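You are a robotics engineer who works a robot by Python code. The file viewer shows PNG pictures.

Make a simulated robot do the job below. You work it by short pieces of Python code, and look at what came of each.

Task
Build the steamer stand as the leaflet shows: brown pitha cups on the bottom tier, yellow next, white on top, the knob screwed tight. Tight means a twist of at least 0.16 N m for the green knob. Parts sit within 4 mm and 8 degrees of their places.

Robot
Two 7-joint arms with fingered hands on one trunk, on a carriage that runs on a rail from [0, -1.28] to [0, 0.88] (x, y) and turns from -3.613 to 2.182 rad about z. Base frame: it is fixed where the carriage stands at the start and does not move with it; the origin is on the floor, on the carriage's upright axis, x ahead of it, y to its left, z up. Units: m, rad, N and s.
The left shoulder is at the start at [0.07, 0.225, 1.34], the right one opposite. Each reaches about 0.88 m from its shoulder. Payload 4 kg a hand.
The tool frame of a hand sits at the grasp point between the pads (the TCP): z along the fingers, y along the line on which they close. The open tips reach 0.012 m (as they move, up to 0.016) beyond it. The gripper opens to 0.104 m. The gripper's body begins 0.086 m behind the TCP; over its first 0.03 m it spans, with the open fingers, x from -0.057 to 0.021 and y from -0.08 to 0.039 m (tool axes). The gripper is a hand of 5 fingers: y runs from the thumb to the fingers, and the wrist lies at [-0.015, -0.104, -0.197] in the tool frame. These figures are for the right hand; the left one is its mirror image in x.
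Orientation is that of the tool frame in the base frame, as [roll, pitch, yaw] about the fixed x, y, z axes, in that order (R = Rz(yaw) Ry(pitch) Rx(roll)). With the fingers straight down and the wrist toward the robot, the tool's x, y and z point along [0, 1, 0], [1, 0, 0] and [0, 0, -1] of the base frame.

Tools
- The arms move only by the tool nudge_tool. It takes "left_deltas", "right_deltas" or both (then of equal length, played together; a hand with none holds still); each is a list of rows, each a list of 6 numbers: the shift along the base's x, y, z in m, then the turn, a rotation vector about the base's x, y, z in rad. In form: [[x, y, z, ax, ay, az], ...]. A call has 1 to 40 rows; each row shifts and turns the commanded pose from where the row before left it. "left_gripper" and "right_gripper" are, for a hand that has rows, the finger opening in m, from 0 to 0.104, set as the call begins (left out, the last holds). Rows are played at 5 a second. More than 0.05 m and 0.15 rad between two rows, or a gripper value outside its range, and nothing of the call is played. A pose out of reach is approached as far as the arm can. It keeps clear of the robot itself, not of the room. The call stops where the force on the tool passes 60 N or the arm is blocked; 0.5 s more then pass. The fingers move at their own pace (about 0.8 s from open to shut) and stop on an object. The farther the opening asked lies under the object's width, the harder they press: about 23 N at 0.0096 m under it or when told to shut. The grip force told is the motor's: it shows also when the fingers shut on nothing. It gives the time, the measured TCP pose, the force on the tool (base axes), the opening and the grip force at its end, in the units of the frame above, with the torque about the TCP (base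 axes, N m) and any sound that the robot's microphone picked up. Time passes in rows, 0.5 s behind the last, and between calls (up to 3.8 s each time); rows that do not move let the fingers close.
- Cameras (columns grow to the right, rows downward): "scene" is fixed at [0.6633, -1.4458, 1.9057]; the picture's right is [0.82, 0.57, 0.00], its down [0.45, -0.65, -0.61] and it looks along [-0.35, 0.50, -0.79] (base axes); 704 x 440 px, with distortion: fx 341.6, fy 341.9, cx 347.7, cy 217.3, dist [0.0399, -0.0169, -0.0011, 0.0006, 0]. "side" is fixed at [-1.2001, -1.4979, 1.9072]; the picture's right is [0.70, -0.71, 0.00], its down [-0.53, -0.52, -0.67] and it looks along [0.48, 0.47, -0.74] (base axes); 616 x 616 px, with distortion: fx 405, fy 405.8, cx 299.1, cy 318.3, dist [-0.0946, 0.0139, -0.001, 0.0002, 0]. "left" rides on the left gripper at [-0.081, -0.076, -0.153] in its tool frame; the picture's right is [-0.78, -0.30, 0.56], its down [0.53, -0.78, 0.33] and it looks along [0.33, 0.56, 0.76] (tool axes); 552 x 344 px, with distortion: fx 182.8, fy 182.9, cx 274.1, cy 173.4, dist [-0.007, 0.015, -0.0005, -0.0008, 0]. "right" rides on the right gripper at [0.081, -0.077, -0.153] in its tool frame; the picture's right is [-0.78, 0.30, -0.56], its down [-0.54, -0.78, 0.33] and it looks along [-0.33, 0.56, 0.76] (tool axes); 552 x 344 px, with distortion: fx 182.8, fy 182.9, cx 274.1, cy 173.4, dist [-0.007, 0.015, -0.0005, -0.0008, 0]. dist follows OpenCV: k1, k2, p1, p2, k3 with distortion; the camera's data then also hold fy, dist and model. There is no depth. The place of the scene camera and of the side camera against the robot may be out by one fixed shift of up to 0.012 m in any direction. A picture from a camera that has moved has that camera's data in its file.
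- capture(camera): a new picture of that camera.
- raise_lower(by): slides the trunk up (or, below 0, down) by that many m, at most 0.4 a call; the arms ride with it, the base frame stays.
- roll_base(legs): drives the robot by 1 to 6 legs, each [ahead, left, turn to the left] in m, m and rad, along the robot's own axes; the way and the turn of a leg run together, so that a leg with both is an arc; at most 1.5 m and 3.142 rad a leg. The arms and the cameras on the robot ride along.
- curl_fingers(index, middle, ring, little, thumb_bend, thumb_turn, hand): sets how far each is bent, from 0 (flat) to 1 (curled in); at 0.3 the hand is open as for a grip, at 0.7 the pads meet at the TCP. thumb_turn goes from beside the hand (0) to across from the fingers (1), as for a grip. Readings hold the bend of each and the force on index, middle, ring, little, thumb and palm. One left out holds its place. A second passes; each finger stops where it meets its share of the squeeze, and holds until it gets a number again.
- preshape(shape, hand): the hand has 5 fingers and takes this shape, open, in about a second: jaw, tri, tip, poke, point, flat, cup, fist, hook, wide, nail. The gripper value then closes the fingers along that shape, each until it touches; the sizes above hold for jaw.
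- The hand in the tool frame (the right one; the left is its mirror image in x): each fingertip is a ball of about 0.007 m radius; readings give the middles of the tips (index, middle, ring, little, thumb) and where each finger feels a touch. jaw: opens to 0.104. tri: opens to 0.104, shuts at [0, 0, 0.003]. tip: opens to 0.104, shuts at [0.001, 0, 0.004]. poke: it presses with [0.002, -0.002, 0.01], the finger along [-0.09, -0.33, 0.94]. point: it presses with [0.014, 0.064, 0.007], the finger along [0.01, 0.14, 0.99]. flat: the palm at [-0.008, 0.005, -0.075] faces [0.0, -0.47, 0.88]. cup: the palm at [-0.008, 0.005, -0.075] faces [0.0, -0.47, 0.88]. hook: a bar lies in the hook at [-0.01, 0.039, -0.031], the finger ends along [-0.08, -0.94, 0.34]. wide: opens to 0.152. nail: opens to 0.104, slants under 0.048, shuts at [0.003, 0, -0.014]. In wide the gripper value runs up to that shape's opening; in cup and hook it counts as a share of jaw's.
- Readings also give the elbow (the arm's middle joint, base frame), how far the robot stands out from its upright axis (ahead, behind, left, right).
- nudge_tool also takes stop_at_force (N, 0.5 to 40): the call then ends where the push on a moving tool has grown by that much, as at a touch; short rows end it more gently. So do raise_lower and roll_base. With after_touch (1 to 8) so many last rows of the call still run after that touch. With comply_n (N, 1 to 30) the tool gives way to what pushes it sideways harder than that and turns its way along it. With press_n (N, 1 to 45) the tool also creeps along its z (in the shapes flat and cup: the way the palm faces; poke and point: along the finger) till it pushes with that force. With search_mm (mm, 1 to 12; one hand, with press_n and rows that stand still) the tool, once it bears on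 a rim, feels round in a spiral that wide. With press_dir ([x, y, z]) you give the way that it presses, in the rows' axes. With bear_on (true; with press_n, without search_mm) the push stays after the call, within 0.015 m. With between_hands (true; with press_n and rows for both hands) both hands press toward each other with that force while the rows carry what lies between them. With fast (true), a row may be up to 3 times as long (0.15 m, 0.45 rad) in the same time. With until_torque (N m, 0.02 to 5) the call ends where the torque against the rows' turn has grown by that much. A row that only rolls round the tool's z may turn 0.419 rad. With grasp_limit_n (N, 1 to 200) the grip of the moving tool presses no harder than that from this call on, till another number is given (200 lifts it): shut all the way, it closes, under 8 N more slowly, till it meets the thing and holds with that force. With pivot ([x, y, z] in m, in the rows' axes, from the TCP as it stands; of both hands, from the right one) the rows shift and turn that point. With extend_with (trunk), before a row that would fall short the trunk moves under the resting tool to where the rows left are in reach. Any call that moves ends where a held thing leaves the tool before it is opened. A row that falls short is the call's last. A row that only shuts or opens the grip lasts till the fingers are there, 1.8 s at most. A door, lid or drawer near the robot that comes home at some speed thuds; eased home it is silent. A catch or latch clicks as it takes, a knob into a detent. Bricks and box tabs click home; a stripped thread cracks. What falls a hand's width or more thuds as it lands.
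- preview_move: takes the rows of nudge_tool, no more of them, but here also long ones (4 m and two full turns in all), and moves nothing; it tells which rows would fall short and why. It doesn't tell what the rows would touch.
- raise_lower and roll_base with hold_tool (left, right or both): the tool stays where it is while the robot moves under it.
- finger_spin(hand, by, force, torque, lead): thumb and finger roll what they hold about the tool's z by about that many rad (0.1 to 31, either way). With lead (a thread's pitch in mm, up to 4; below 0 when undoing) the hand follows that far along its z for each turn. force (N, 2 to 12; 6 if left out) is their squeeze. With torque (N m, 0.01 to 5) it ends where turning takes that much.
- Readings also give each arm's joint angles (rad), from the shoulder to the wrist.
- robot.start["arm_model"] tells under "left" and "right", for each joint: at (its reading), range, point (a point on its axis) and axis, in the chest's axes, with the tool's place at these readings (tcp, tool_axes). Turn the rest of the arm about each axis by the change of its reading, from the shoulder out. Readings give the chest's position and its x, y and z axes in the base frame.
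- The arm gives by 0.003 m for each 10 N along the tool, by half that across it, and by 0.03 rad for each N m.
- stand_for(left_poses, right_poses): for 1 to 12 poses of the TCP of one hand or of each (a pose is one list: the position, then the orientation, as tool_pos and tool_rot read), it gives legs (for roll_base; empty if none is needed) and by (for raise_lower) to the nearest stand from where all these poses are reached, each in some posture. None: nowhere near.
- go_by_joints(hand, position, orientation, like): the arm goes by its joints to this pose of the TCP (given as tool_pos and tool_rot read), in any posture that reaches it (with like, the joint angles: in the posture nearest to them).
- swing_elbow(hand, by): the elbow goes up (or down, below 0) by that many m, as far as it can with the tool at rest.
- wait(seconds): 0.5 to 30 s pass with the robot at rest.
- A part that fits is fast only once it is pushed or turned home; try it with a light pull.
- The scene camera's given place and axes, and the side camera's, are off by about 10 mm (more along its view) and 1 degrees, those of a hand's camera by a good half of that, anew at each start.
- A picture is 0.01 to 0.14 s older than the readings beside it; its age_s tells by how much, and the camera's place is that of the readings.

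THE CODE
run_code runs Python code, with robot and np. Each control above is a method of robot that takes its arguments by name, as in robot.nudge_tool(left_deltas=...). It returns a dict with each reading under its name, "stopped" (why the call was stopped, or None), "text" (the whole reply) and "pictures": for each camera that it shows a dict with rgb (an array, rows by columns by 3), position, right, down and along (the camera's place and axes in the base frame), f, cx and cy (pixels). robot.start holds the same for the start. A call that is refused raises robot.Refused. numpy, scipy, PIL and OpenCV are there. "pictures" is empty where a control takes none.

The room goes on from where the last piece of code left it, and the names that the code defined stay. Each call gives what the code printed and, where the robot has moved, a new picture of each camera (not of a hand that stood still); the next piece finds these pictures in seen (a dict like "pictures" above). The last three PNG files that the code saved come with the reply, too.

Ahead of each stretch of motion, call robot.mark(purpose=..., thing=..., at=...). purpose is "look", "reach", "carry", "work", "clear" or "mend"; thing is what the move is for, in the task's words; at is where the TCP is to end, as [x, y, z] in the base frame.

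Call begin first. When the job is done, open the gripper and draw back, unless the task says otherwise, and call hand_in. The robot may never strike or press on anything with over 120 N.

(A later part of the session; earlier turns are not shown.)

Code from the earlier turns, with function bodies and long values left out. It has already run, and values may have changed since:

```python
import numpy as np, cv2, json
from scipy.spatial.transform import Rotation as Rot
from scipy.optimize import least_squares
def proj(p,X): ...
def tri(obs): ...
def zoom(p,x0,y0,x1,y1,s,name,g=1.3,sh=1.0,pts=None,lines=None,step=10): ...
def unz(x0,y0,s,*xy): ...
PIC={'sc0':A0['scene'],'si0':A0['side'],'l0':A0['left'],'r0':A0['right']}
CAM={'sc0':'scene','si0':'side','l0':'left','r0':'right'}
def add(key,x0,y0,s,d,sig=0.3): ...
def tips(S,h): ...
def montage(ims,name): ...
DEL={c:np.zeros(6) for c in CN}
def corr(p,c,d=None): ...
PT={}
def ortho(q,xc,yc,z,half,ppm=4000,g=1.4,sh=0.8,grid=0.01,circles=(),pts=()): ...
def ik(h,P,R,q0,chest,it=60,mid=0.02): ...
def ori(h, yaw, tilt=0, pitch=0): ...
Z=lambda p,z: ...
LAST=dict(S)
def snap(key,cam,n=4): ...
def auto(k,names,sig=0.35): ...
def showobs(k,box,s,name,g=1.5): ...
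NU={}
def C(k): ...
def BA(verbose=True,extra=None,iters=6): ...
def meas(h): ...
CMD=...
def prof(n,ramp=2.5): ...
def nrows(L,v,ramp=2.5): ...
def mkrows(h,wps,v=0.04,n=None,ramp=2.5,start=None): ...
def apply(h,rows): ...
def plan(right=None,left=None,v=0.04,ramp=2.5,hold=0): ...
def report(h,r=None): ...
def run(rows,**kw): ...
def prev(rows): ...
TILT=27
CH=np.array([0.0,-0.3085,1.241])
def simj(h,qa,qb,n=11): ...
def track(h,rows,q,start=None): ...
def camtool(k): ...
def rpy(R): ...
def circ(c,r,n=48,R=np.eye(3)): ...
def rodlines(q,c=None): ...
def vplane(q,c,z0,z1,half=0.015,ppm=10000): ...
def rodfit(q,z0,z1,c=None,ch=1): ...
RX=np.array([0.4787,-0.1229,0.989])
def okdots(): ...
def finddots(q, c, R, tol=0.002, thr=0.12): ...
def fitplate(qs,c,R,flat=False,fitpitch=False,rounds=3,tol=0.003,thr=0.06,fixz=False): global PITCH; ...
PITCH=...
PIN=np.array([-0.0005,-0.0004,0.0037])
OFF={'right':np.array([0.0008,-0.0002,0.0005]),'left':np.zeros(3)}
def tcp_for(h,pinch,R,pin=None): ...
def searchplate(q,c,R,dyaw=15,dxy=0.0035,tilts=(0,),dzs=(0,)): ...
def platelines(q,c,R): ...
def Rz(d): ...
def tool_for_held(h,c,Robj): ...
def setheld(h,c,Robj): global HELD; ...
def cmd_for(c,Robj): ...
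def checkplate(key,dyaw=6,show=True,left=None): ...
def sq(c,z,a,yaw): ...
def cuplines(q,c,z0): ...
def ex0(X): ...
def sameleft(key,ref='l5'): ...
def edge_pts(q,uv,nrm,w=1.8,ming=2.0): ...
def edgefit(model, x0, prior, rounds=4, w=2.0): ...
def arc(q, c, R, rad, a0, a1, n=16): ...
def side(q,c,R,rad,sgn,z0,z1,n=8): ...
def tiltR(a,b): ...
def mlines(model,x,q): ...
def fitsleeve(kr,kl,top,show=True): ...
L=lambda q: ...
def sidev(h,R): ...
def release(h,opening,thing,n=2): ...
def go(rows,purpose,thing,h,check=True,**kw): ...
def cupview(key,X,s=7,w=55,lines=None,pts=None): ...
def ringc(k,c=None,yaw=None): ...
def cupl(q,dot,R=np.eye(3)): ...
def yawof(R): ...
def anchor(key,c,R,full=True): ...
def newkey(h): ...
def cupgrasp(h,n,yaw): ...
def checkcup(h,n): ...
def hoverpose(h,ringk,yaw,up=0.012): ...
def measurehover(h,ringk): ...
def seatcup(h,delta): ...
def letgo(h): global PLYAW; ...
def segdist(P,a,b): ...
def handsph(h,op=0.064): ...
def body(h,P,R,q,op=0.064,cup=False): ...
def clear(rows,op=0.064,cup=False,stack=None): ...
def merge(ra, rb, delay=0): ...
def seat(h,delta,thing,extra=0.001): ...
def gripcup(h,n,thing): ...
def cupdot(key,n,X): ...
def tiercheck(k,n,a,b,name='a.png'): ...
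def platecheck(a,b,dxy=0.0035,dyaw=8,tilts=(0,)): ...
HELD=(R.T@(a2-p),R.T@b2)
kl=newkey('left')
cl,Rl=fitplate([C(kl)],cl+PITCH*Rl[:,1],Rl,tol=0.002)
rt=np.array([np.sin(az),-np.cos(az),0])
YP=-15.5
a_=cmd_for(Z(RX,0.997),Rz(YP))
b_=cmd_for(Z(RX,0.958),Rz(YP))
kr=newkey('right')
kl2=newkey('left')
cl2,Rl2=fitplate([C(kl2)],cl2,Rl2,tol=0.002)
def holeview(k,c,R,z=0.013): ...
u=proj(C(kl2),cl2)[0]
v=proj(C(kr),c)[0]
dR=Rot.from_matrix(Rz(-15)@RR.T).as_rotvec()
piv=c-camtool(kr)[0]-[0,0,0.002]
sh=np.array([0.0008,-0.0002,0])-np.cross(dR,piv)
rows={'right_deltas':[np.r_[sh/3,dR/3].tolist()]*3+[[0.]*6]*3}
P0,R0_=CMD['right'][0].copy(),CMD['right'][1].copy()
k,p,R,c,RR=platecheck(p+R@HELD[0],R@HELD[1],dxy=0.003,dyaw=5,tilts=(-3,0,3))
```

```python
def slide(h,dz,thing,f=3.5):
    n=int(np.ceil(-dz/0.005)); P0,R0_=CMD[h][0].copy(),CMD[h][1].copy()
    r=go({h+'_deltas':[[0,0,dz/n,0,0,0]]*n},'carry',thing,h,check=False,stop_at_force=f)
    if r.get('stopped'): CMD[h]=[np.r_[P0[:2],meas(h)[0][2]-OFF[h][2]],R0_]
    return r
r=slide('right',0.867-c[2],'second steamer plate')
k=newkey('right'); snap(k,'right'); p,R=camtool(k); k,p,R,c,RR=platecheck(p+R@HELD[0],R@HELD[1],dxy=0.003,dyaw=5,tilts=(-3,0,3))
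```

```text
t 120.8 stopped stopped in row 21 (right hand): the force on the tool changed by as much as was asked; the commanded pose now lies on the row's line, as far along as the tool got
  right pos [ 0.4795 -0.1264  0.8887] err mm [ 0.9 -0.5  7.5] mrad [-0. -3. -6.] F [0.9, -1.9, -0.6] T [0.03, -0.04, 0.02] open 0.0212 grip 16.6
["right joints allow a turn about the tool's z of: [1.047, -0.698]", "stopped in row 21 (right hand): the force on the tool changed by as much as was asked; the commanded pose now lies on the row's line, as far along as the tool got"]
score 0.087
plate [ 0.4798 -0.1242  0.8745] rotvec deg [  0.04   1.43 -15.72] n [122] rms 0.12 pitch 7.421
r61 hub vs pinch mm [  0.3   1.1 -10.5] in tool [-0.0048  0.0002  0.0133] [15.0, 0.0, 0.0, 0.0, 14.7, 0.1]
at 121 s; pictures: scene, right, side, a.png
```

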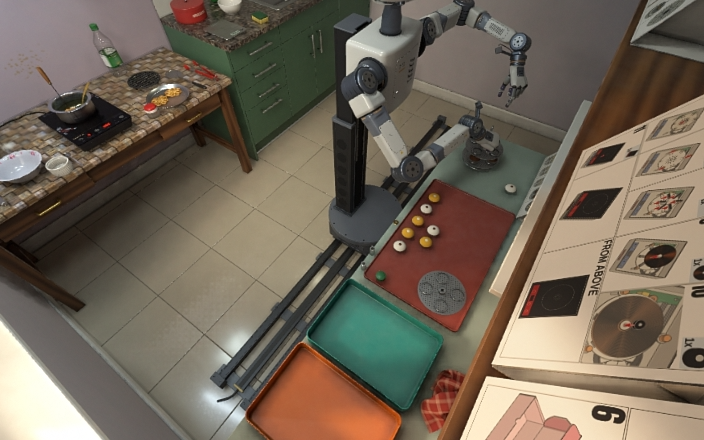

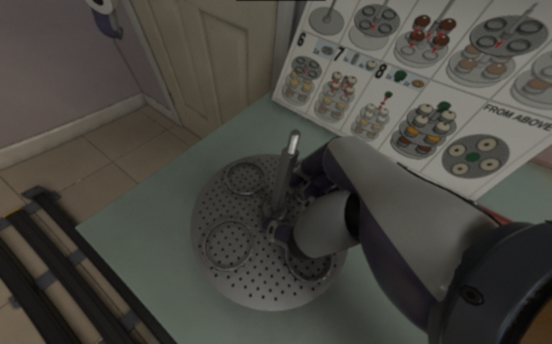

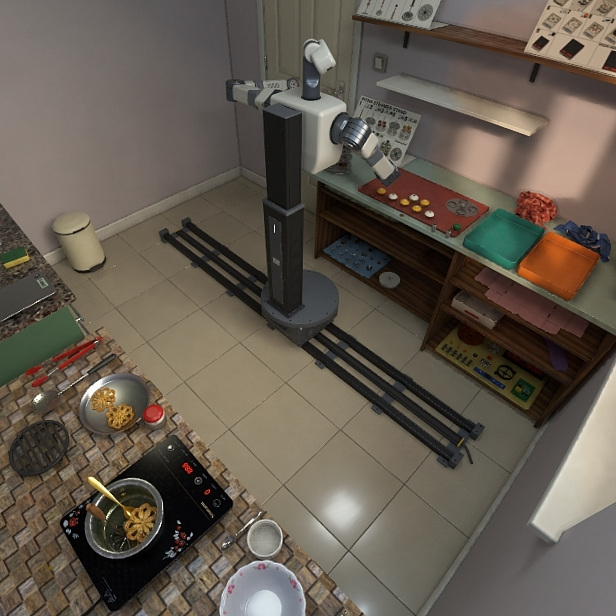

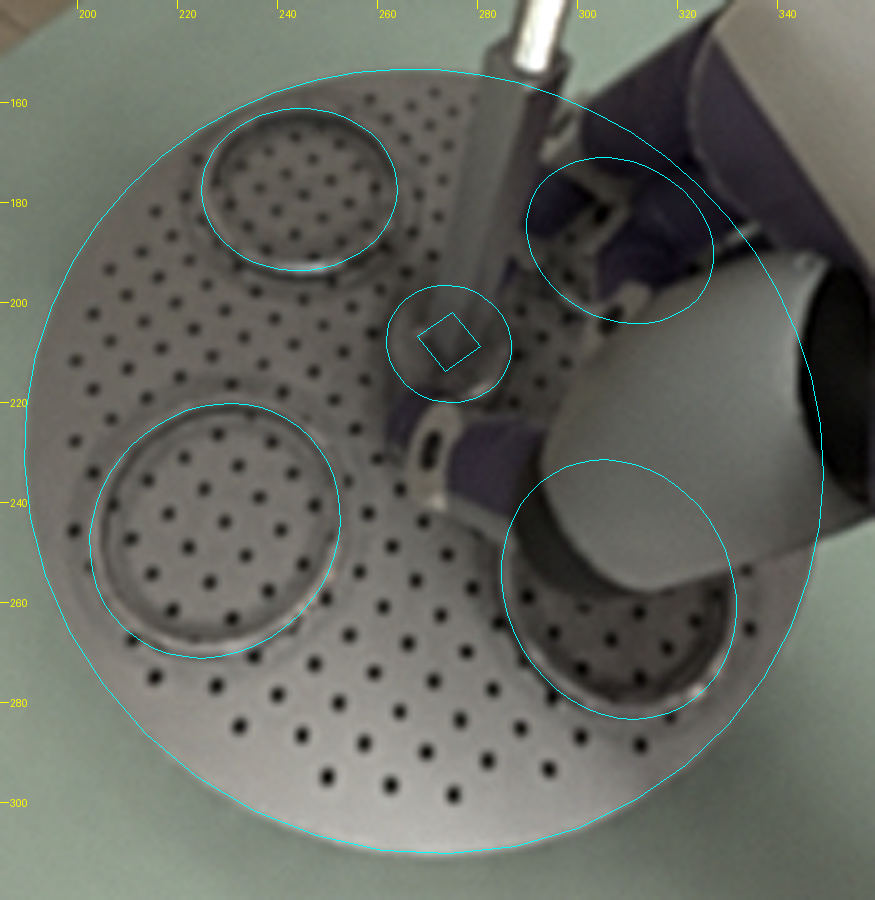

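```python
PT['KN']=np.array([0.428,-0.909,0.832])
LEFT=set(['Y1','Y2','Y3','Y4','W0','W1','W2','W3','S1','S2','KN'])
def partsgap(rows,h,op,skip=(),cup=False):
    P,R=CMD[h]; q=np.array(LAST[h+'_joint angles']); best={}
    for i,w in enumerate(rows[h+'_deltas']):
        P=P+np.array(w[:3]); R=Rot.from_rotvec(w[3:]).as_matrix()@R; q=ik(h,P,R,q,CH,it=8)[0]; B=body(h,P,R,q,op,cup)
        for n in LEFT-set(skip):
            rr,top={'Y':(0.025,-0.004),'W':(0.025,-0.004),'S':(0.01,0),'K':(0.017,0)}[n[0]]
            dr=np.hypot(*(B[:,:2]-PT[n][:2]).T)-rr; dz=B[:,2]-PT[n][2]-top
            d=np.hypot(np.maximum(dr,0),np.maximum(dz,0))-B[:,3]; best[n]=min(best.get(n,9),d.min())
        d=np.hypot(np.maximum(B[:,1]+0.99,0),np.maximum(B[:,2]-0.852,0))-B[:,3]; best['teal']=min(best.get('teal',9),d[B[:,0]>0.3].min() if (B[:,0]>0.3).any() else 9)
    print('  parts gap',{k:round(float(v),3) for k,v in best.items() if v<0.03})
release('right',0.036,'second steamer plate')
k,p,R,c,RR=platecheck(c,RR,dyaw=8,tilts=(-2,0,2)); PLC=c.copy(); PLYAW=yawof(RR)
cur,Rc=CMD['right']; cur=cur.copy(); lit=sidev('right',Rc)
Rs=ori('right',-45,TILT); tg=tcp_for('right',Z(PT['S1'],PT['S1'][2]-0.011),Rs); hov=tg+[0,0,0.04]
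rows=plan(right=[(cur+lit*0.008+[0,0,0.022],None,0.012),(cur+lit*0.07+[0,0,0.05],None,0.04),((0.40,-0.68,0.92),ori('right',-30,TILT),0.08),(hov+[0,0,0.015],Rs,0.02),(hov,Rs)],v=0.045,ramp=3); clear(rows,0.036)
partsgap({'right_deltas':rows['right_deltas']+[[0,0,-0.04,0,0,0]]},'right',0.036,skip=['S1'])
r=go(rows,'reach','second spacer sleeve','right')
k=newkey('right'); snap(k,'right'); ks=k
zoom(C(k),130,80,430,330,4,'b.png',g=1.5,pts=proj(C(k),[PT[n] for n in LEFT]),step=20);
```

```text
t 122.3 stopped None
  right pos [ 0.4785 -0.1261  0.888 ] err mm [-0.1 -0.2  0.7] mrad [-0. -3. -4.] F [0.3, -0.7, 0.0] T [0.0, -0.02, -0.02] open 0.038 grip 0.1
["right joints allow a turn about the tool's z of: [1.047, -0.698]"]
score 0.083
plate [ 0.4789 -0.1241  0.8736] rotvec deg [  0.09   0.17 -15.72] n [121] rms 0.18 pitch 7.421
r62 hub vs pinch mm [  1.   -0.1 -10.8] in tool [-0.0062  0.0005  0.0129] [0.1, 0.0, 0.1, 0.1, 0.0, 0.0]
  right rod gap 0.01 row 0 part 0 | end gap 0.656 | min joint margin 0.01 end q [ 0.6  1.9 -1.6  2.  -0.6 -0.4  3. ] elbow [ 0.03 -0.87  1.3 ]
  arm-arm gap 0.181 row 0 of 21
  parts gap {'S2': 0.017}
t 126.9 stopped None
  right pos [ 0.3461 -0.8383  0.8673] err mm [1.3 0.1 1.5] mrad [ 4. -1. -0.] F [-0.3, -0.3, -0.3] T [-0.03, 0.02, 0.01] open 0.0381 grip 0.0
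["right joints allow a turn about the tool's z of: [2.443, -0.175]"]
at 127 s; pictures: scene, right, side, a.png, b.png
```

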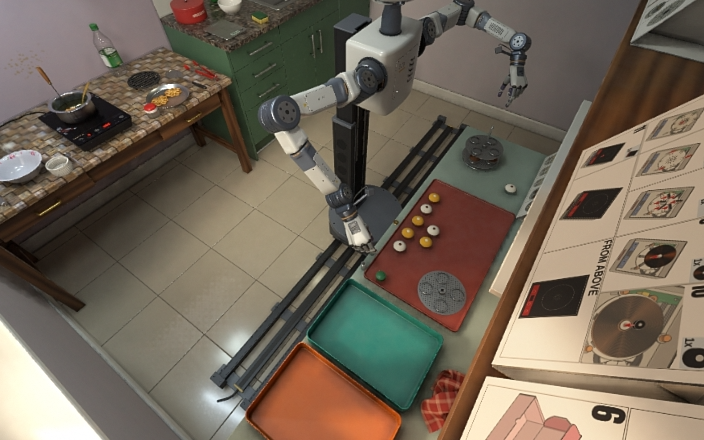

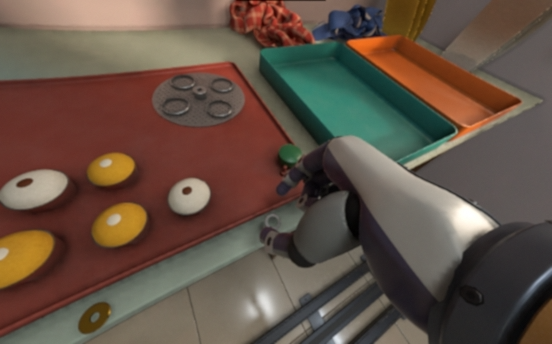

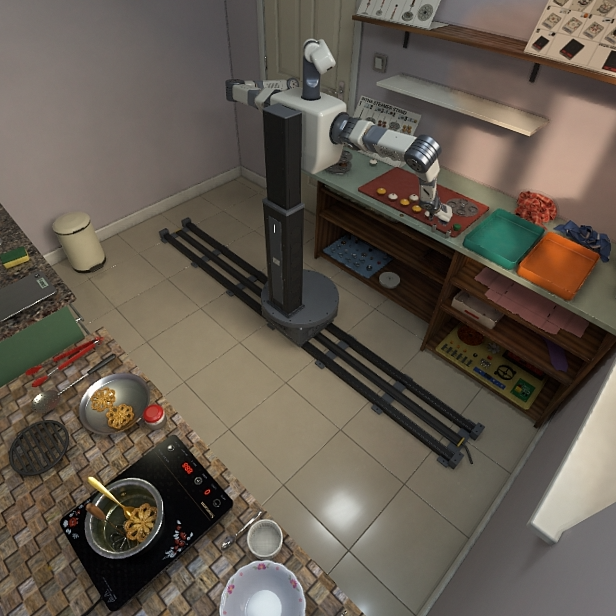

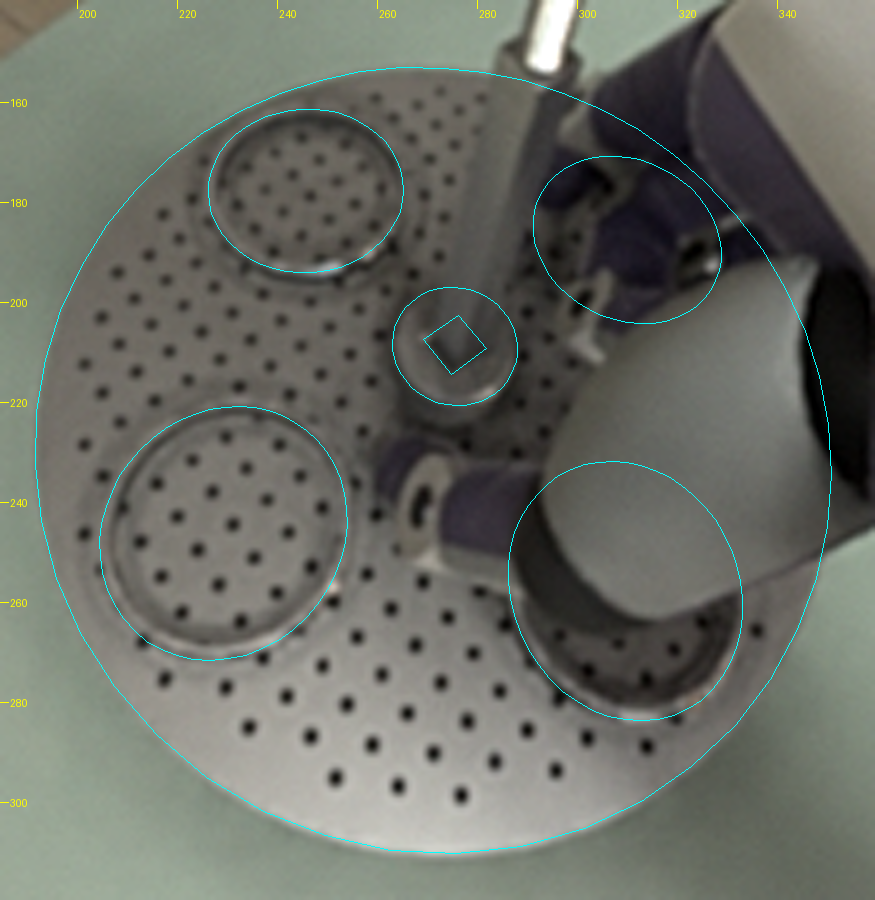

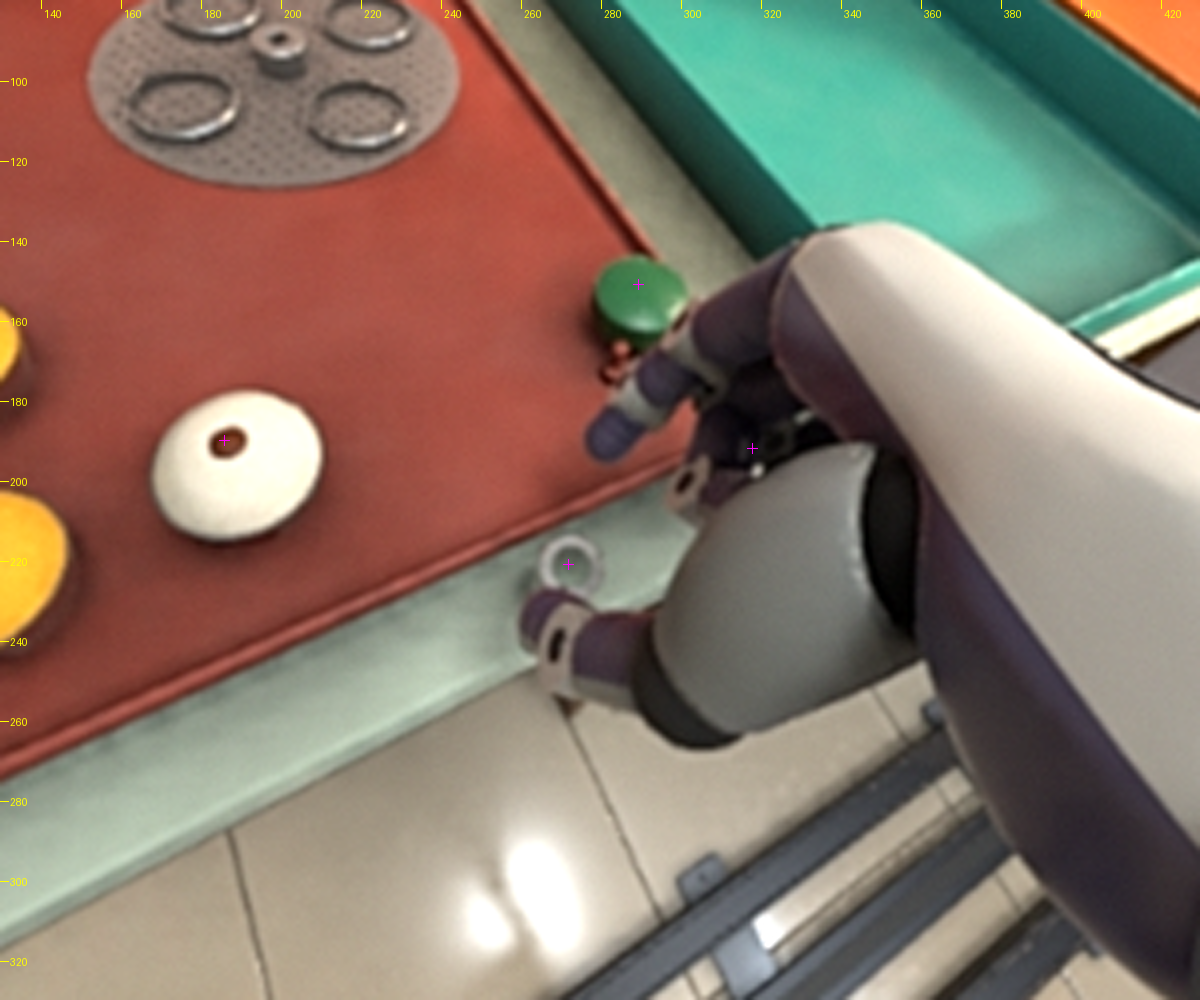

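```python
print(LAST['right_joint angles'],LAST['right_elbow'])
auto(ks,['Y2','Y3','Y4','W2','W3','P3']); add(ks,130,80,4,dict(S1=(571,566)))
BA(['S1','S2','P3','Y3','Y4'],extra=ex0)
p,R=camtool(ks); p=p+(C(ks)['position']-corr(PIC[ks],'right')['position'])
mv=Z(PT['S1'],PT['S1'][2]-0.011)-(p+R@PIN); print(mv)
r=go(plan(right=[(CMD['right'][0]+mv,None)],v=0.016,ramp=2),'reach','second spacer sleeve','right')
k=newkey('right'); snap(k,'right'); ks2=k; print(LAST['right_finger forces'])
zoom(C(k),230,160,330,260,7,'a.png',g=1.5,pts=proj(C(k),tips(LAST,'right')[[0,4]]),lines=[proj(C(k),circ(Z(PT['S1'],z),0.0093)) for z in(PT['S1'][2],0.799)])
zoom(C(k),255,110,325,180,10,'b.png',g=1.7);
```

```text
[0.789, 1.869, -1.745, 2.012, -0.463, -0.344, 2.866] [0.0111, -0.8606, 1.2918]
r63 {'Y3': [1.1, 0.5], 'Y4': [1.1, 0.6], 'W2': [1.8, 0.5], 'W3': [0.7, 0.5], 'P3': [0.6, 0.6]}
cost 103.4 302 big []
left [ 4.6  3.   3.2  5.5 -8.9  0.1] [0.8 0.7 0.9 1.6 1.9 1.2]
right [-1.8  0.   5.7  0.4  1.2 -6.8] [0.5 0.5 0.7 1.5 1.4 1.2]
P3 [ 0.6267 -0.8329  0.8193] [0.9 0.6 0.9]
S1 [ 0.3454 -0.8365  0.8345] [0.6 0.6 1.1]
S2 [ 0.3533 -0.9076  0.8346] [1.2 1.1 1.2]
Y3 [ 0.4153 -0.6932  0.8362] [0.5 0.4 0.8]
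Y4 [ 0.4914 -0.6911  0.8362] [0.5 0.4 0.7]
[-0.00243622  0.00024964 -0.03889663]
t 128.1 stopped None
  right pos [ 0.3424 -0.8379  0.8281] err mm [0.1 0.3 1.2] mrad [ 3.  0. -0.] F [0.7, 0.0, 0.2] T [0.0, -0.03, -0.02] open 0.0381 grip 0.0
["right joints allow a turn about the tool's z of: [2.618, -0.175]"]
[0.0, 0.1, 0.0, 0.0, 0.0, 0.0]
at 128 s; pictures: scene, right, side, a.png, b.png
```

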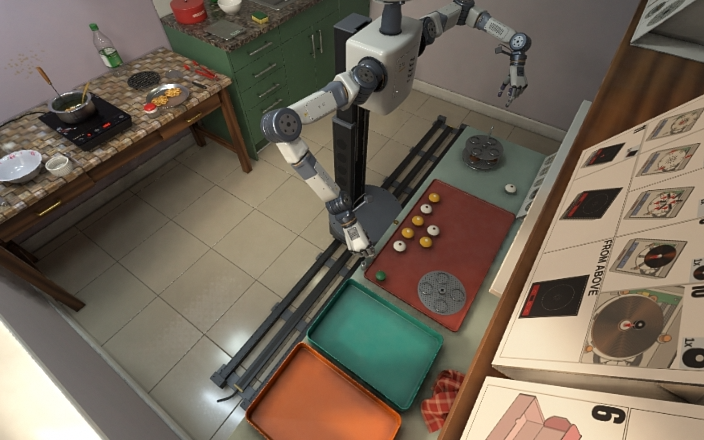

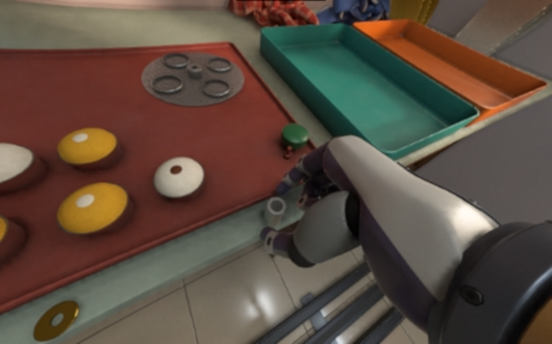

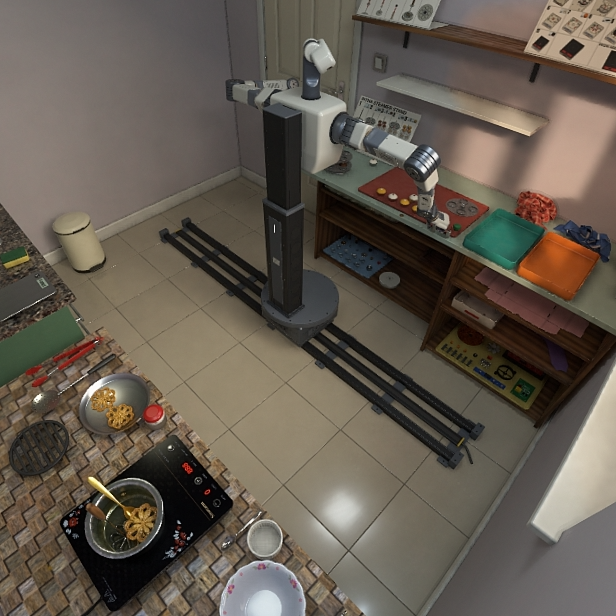

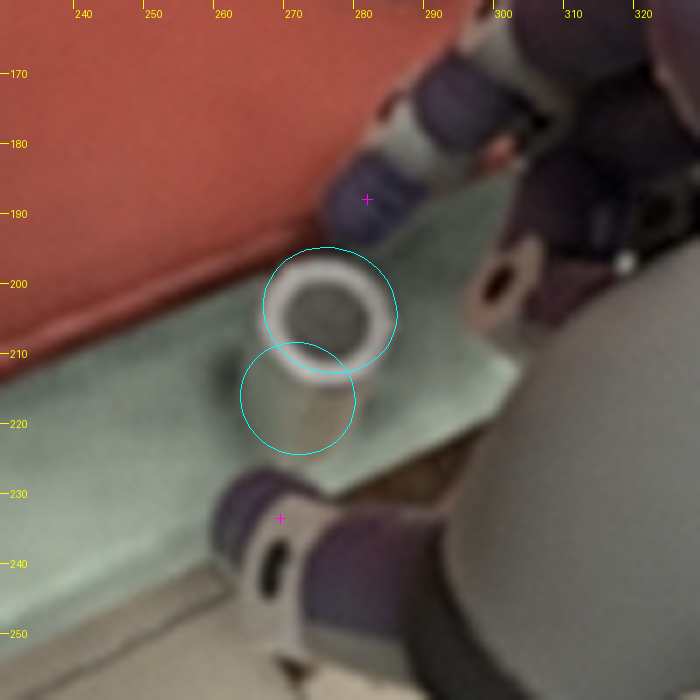

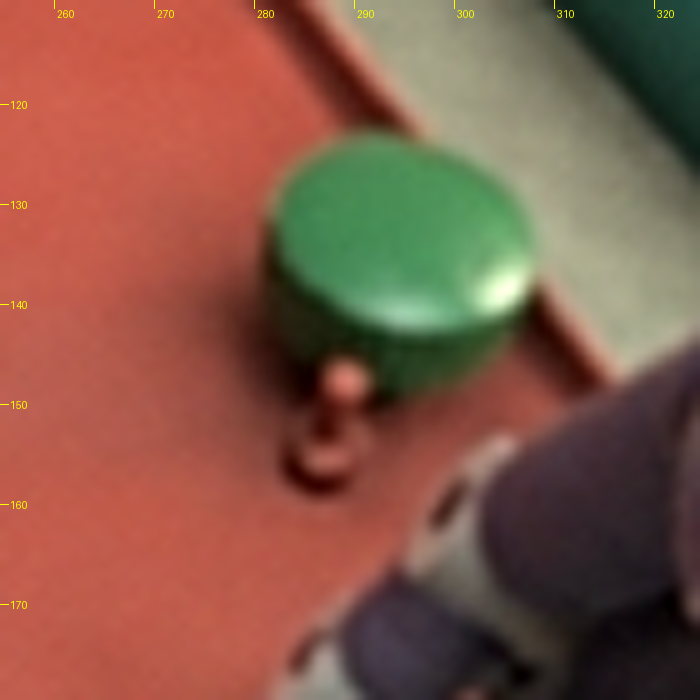

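```python
robot.mark(purpose='reach',thing='second spacer sleeve',at=CMD['right'][0].tolist())
r=run({'right_deltas':[[0.]*6]*2},right_gripper=0.010); print(LAST['right_finger forces'],r.get('right_touch'))
k=newkey('right'); snap(k,'right'); k0=k; LEFT.discard('S1')
assert LAST['right_finger forces'][0]>5
cur=CMD['right'][0].copy(); Rr=ori('right',28,TILT); OFF['right']=np.array([0.0004,0.0,0.0013]); tg=tcp_for('right',Z(RX,1.024),Rr)
rows=plan(right=[(cur+[0,0,0.08],None,0.04),((0.47,-0.27,1.045),Rr,0.08),(tg+[0,0,0.008],Rr,0.012),(tg,Rr)],v=0.045,ramp=3); clear(rows,0.02)
r=go(rows,'carry','second spacer sleeve','right'); print(LAST['right_finger forces'],r.get('right_touch'),r['right_joint angles'])
kr=newkey('right'); snap(kr,'right',8); kl=newkey('left'); snap(kl,'left',8)
p,R=camtool(kr); top=p+R@PIN+[0,0,0.011]
u=proj(C(kl),top)[0]
montage([zoom(C(k0),250,185,305,240,8,None,g=1.6),zoom(C(kr),250,185,305,240,8,None,g=1.8),zoom(C(kl),u[0]-35,u[1]-20,u[0]+35,u[1]+70,9,None,g=1.8,pts=[u])],'b.png')
for kk in(kr,kl):
    a,b=searchplate(C(kk),PLC,Rz(PLYAW),dyaw=3); a,b=fitplate([C(kk)],a,b,tol=0.002)
```

```text
t 129.4 stopped None
  right pos [ 0.3421 -0.8381  0.8282] err mm [-0.2  0.1  1.3] mrad [ 4. -1. -1.] F [0.2, 0.3, 0.6] T [-0.03, 0.0, -0.03] open 0.0159 grip 16.3
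["right joints allow a turn about the tool's z of: [2.618, -0.175]"]
[13.3, 0.2, 0.0, 0.0, 13.4, 0.1] [[0.0058, 0.0072, 0.0022], None, None, None, [0.001, -0.0103, 0.0019]]
  right rod gap 0.023 row 21 part 0 | end gap 0.023 | min joint margin 0.06 end q [ 1.   0.1 -1.1  1.7  0.8 -1.3  1. ] elbow [ 0.36 -0.54  1.06]
  arm-arm gap 0.146 row 20 of 22
t 134.3 stopped None
  right pos [ 0.4812 -0.1237  1.027 ] err mm [2.  0.1 0.8] mrad [ 2. -6. -4.] F [0.4, -0.1, -0.3] T [0.03, -0.02, -0.03] open 0.0146 grip 11.0
["right joints allow a turn about the tool's z of: [2.094, -2.443]"]
[9.1, 0.1, 0.1, 0.0, 9.1, 0.0] [[0.0012, 0.0068, 0.0026], None, None, None, [0.001, -0.0105, 0.0024]] [0.998, 0.087, -1.073, 1.745, 0.761, -1.292, 1.026]
score 0.078
plate [ 0.4787 -0.1233  0.8746] rotvec deg [ -0.     0.34 -15.72] n [139] rms 0.12 pitch 7.421
score 0.058
plate [ 0.4796 -0.124   0.8715] rotvec deg [  0.15   0.24 -15.84] n [153] rms 0.09 pitch 7.421
at 134 s; pictures: scene, right, side, b.png
```

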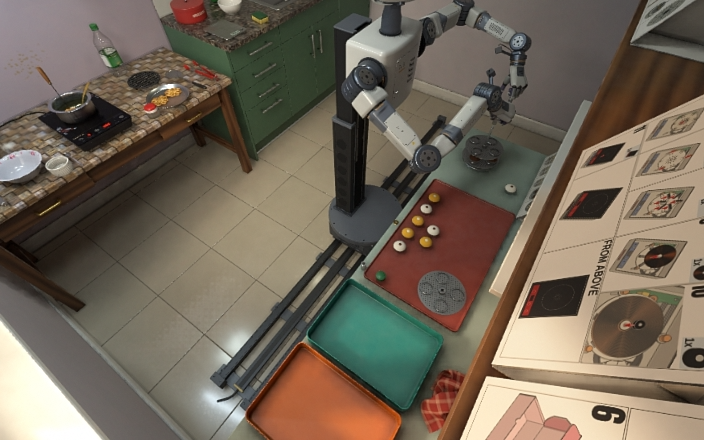

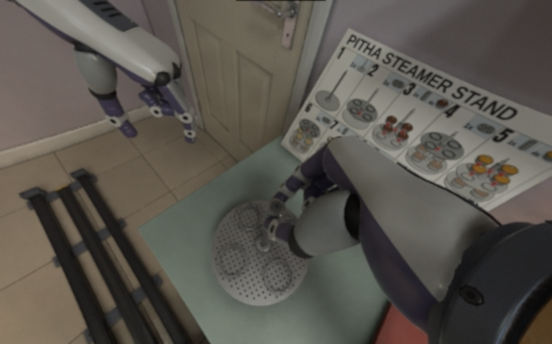

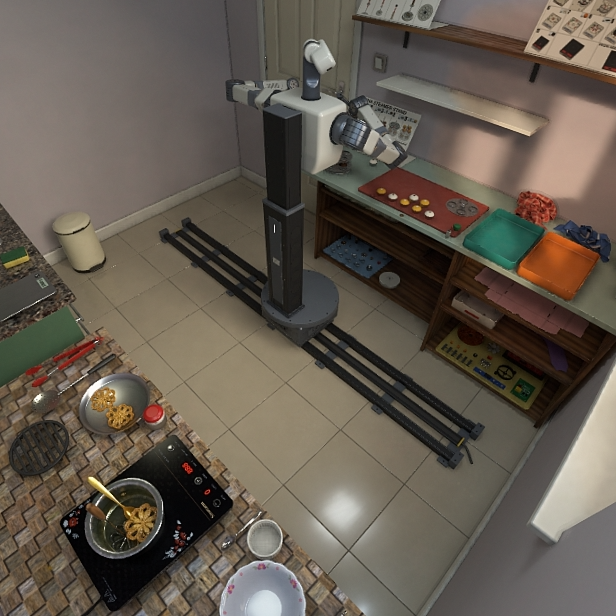

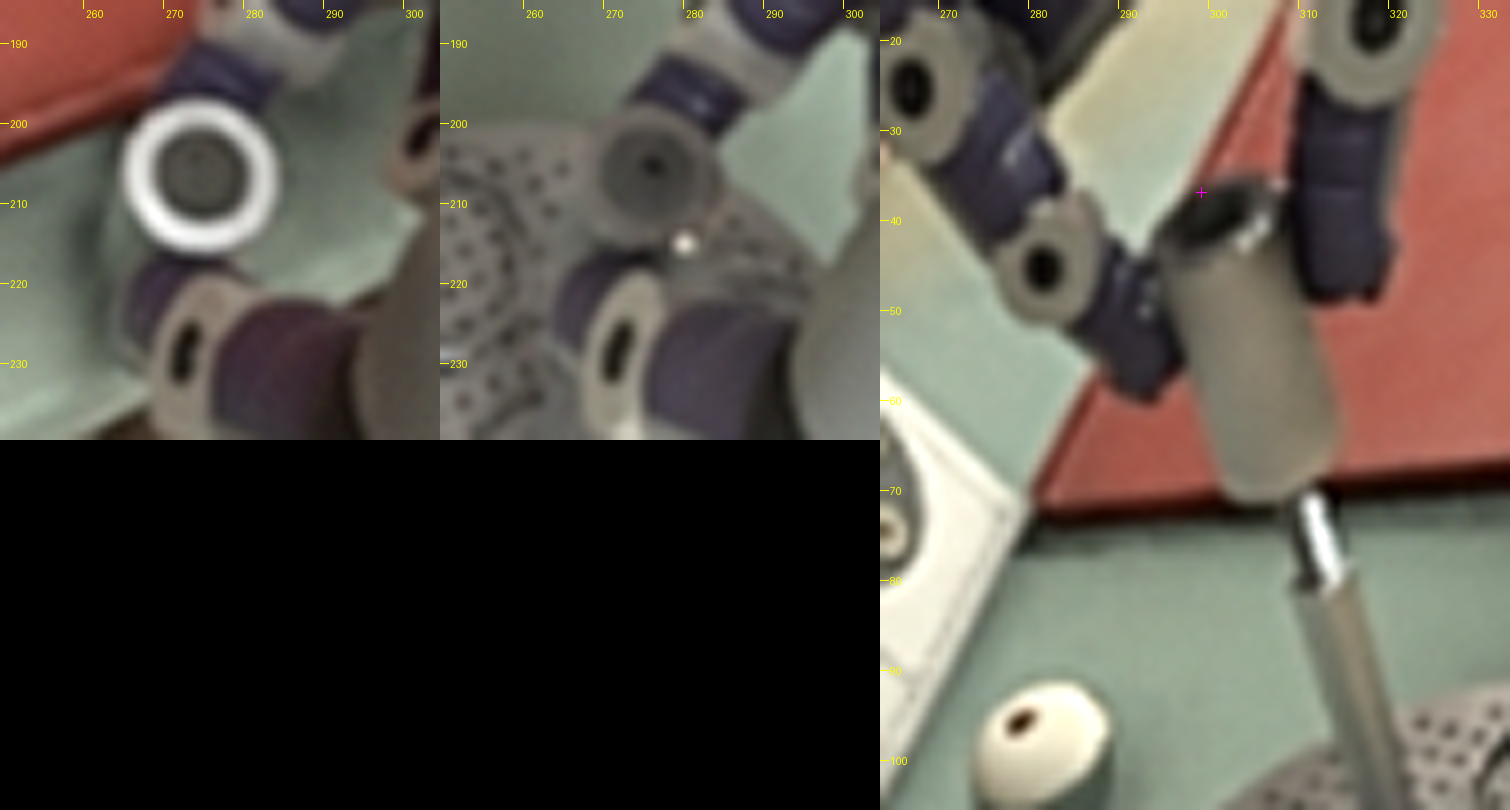

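```python
def anchor(key,c,R,guess=None):
    a_,b_=fitplate([C(key)],c if guess is None else guess,R,tol=0.002); D=finddots(C(key),a_,b_,0.002,0.06)
    P=c+np.array([i for i,u in D])*PITCH@R[:,:2].T; U=np.array([u for i,u in D]); n0=NU.get(key,np.zeros(6)).copy()
    f=lambda x:np.r_[(proj(corr(PIC[key],CAM[key],DEL[CAM[key]]+n0+x),P)-U).ravel()/0.3,x[:3]/0.002,x[3:]/0.001]
    o=least_squares(f,np.zeros(6),loss='soft_l1',x_scale=1e-3); NU[key]=n0+o.x; print(key,'shift',(o.x*1000).round(1))
al,bl=a,b; ar,br=fitplate([C(kr)],np.array([0.4787,-0.1233,0.8746]),Rz(-15.7),tol=0.002)
anchor(kl,ar,br,al)
lat=[]
for z0,z1 in[(0.945,0.957),(0.957,0.969)]: az_,l_,r_,s_,e_=rodfit(C(kl),z0,z1); print(round(az_,1),'rod lateral',round((l_+r_)/2,2),round(r_-l_,2),round(e_,2)); lat.append((l_+r_)/2)
top0=tri([(C(kr),unz(250,185,8,(650-440,172))[0]),(C(kl),[301.6,40.0])]); print(top0)
st,sR,sH=fitsleeve(kr,kl,top0[0])
```

```text
plate [ 0.4787 -0.1233  0.8746] rotvec deg [ -0.     0.34 -15.72] n [139] rms 0.12 pitch 7.421
plate [ 0.4796 -0.124   0.8715] rotvec deg [  0.16   0.24 -15.84] n [153] rms 0.09 pitch 7.421
l67 shift [-0.7 -0.3 -3.1  0.1 -0.2  2.5]
-59.5 rod lateral 0.08 10.58 1.11
-59.5 rod lateral -0.02 10.51 0.77
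(array([ 0.4785645 , -0.1219466 ,  1.03313845]), [[-0.4, 0.7], [-0.6, -0.1]])
sleeve top [ 0.4789 -0.1217  1.0333] bottom [ 0.4784 -0.1205  0.9989] tilt deg [2.  0.9] ro ri H [0.0093 0.0059 0.0344] err 0.11 [24, 5, 3, 8, 8, 11, 11, 4, 4]
at 134 s; pictures: a.png
```

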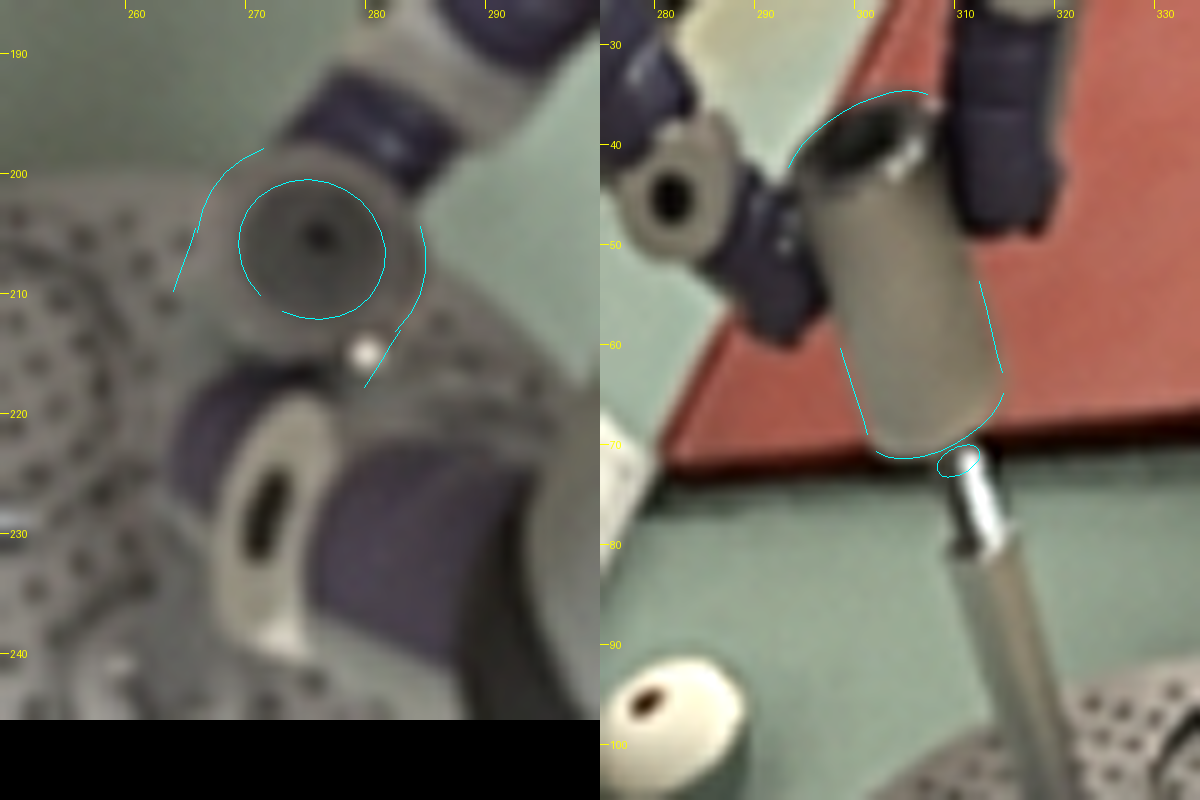

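```python
sR2=tiltR(np.radians(1.5),np.radians(0.55)); foot=st-0.035*sR2[:,2]; print(foot)
setheld('right',foot,sR2); tx=RX+np.array([0.0001,-0.0003,0])
a_=cmd_for(Z(tx,0.994),np.eye(3)); b_=cmd_for(Z(tx,0.955),np.eye(3))
rows={'right_deltas':mkrows('right',[a_],n=2,ramp=1)+mkrows('right',[b_],n=9,ramp=0.5,start=a_)}
r=go(rows,'carry','second spacer sleeve','right',check=False,stop_at_force=2.5); print(LAST['right_finger forces'],r.get('right_touch'))
kr=newkey('right'); snap(kr,'right'); kl=newkey('left'); snap(kl,'left',8)
montage([zoom(C(kr),245,180,305,245,10,None,g=1.8),zoom(C(kl),280,40,345,120,9,None,g=1.8)],'a.png')
```

```text
[ 0.47858442 -0.12079392  0.99834047]
t 137.0 stopped None
  right pos [ 0.4799 -0.1257  0.9843] err mm [ 0.7 -0.2  1.3] mrad [ 3.  3. -3.] F [0.4, 0.7, -0.7] T [-0.02, -0.06, 0.02] open 0.0147 grip 11.0
["right joints allow a turn about the tool's z of: [1.92, -2.443]"]
[9.3, 0.1, 0.2, 0.0, 8.7, 0.0] [[-0.0001, 0.0079, 0.0019], None, None, None, [0.0012, -0.0099, 0.0027]]
at 137 s; pictures: scene, right, side, a.png
```

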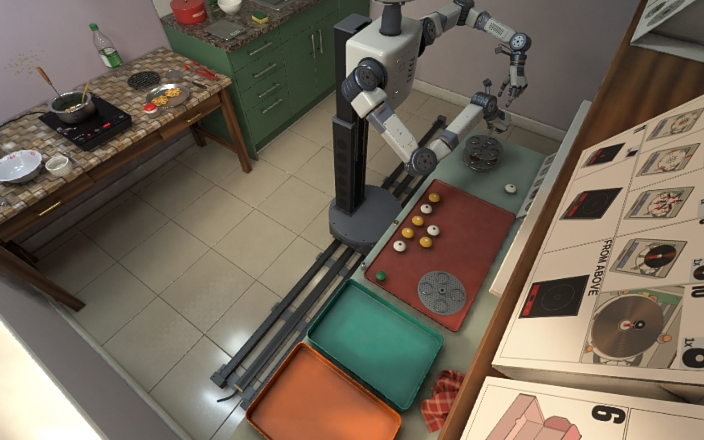

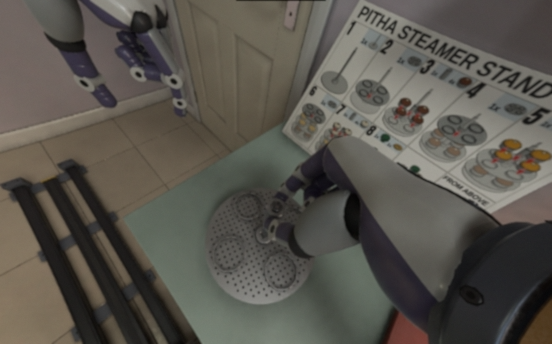

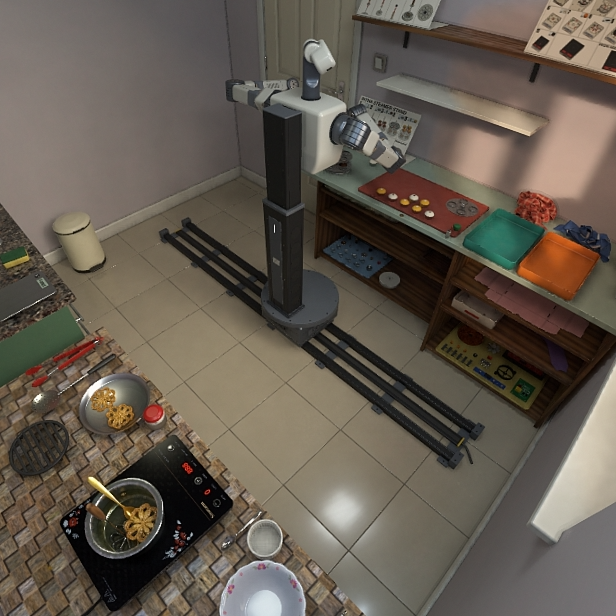

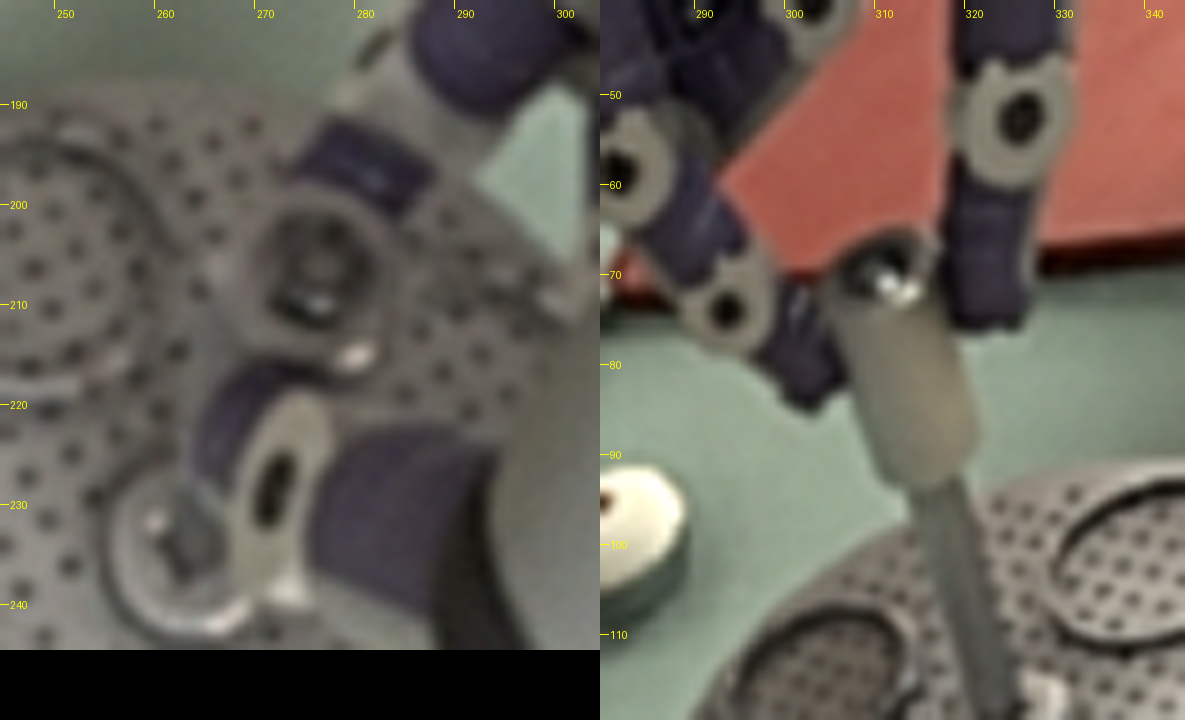

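```python
r=go(plan(right=[cmd_for(Z(tx,0.8872),np.eye(3))],v=0.018,ramp=2.5),'carry','second spacer sleeve','right',check=False); print(LAST['right_finger forces'])
assert LAST['right_force'][2]<5
release('right',0.036,'second spacer sleeve')
PLC=np.array([0.4789,-0.1236,0.8738]); PLYAW=-15.7
cur,Rc=CMD['right']; cur=cur.copy(); lit=sidev('right',Rc)
tg,Rg=cupgrasp('right','Y4',45)
rows=plan(right=[(cur+lit*0.05+[0,0,0.03],None,0.03),(tg+[0,0,0.075],Rg,0.05),(tg,Rg)],v=0.045,ramp=4); clear(rows); partsgap(rows,'right',0.064,['Y4'])
r=go(rows,'reach','yellow cup','right',right_gripper=0.064)
gripcup('right','Y4','yellow cup'); LEFT.discard('Y4')
tg,Rpl=hoverpose('right','R',18); cur=CMD['right'][0].copy()
rows=plan(right=[(cur+[0,0,0.08],None,0.04),(tg+[0,-0.02,0.04],Rpl,0.035),(tg,Rpl)],v=0.045,ramp=3); clear(rows,0.045,True); partsgap(rows,'right',0.045,cup=True)
r=go(rows,'carry','yellow cup','right')
delta=measurehover('right','R')
```

```text
t 138.7 stopped None
  right pos [ 0.4796 -0.1268  0.9186] err mm [ 0.4 -1.3  3.4] mrad [ 4.  2. -3.] F [1.4, 0.9, 0.1] T [0.0, -0.04, -0.02] open 0.0149 grip 12.5
["right joints allow a turn about the tool's z of: [1.222, -2.269]"]
[10.7, 0.0, 0.1, 0.0, 9.3, 0.0]
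t 140.2 stopped None
  right pos [ 0.4794 -0.127   0.9188] err mm [ 0.2 -1.5  3.6] mrad [ 4.  4. -5.] F [-1.2, 0.7, 0.3] T [-0.02, 0.03, 0.01] open 0.0377 grip 0.1
["right joints allow a turn about the tool's z of: [1.222, -2.269]"]
  right rod gap 0.021 row 0 part 12 | end gap 0.52 | min joint margin 0.53 end q [ 0.6  1.2 -0.9  1.5  1.9 -0.8 -0.9] elbow [ 0.16 -0.84  1.13]
  arm-arm gap 0.151 row 0 of 19
  parts gap {'Y3': 0.021, 'W2': 0.013, 'W3': 0.022}
t 144.5 stopped None
  right pos [ 0.4923 -0.6903  0.8217] err mm [0.9 0.6 1.5] mrad [ 2. -0. -4.] F [-0.4, -1.0, -0.5] T [0.02, 0.0, -0.01] open 0.062 grip 0.0
["right joints allow a turn about the tool's z of: [3.491, -2.269]"]
r70 cup vs expected mm [ 2.1 -1.2  0. ] in tool [-0.0017 -0.0016  0.0024] [0.0, 0.0, 0.0, 0.0, 0.1, 0.2]
t 145.8 stopped None
  right pos [ 0.4923 -0.6903  0.8215] err mm [0.9 0.6 1.3] mrad [ 4. -1. -5.] F [-0.1, 0.7, -0.6] T [-0.03, 0.01, -0.01] open 0.0375 grip 8.0
["right joints allow a turn about the tool's z of: [3.491, -2.269]"]
r71 cup vs expected mm [3.3 1.7 0. ] in tool [-0.0006  0.0011  0.0025] [11.0, 0.0, 0.0, 0.0, 11.0, 0.0]
  right rod gap 0.022 row 16 part 24 | end gap 0.022 | min joint margin 0.41 end q [ 0.8  0.1 -1.3  1.8  0.4 -1.4  1.2] elbow [ 0.32 -0.56  1.02]
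  arm-arm gap 0.19 row 16 of 17
  parts gap {'Y3': 0.025, 'W2': 0.013}
t 149.8 stopped None
  right pos [ 0.4641 -0.1755  0.9029] err mm [ 1.1 -0.6  2.6] mrad [3. 1. 2.] F [0.1, 0.7, 0.0] T [-0.01, 0.01, -0.01] open 0.038 grip 4.3
["right joints allow a turn about the tool's z of: [0.873, -3.84]"]
score 0.103
plate [ 0.4781 -0.125   0.8743] rotvec deg [  0.05   0.29 -15.7 ] n [141] rms 0.1 pitch 7.421
r72 moved in hand [-0.5 -0.6  0. ] delta [  0.2   0.6 -13. ] [4.8, 0.0, 0.0, 0.0, 4.7, 0.0]
at 150 s; pictures: scene, right, side, a.png
```

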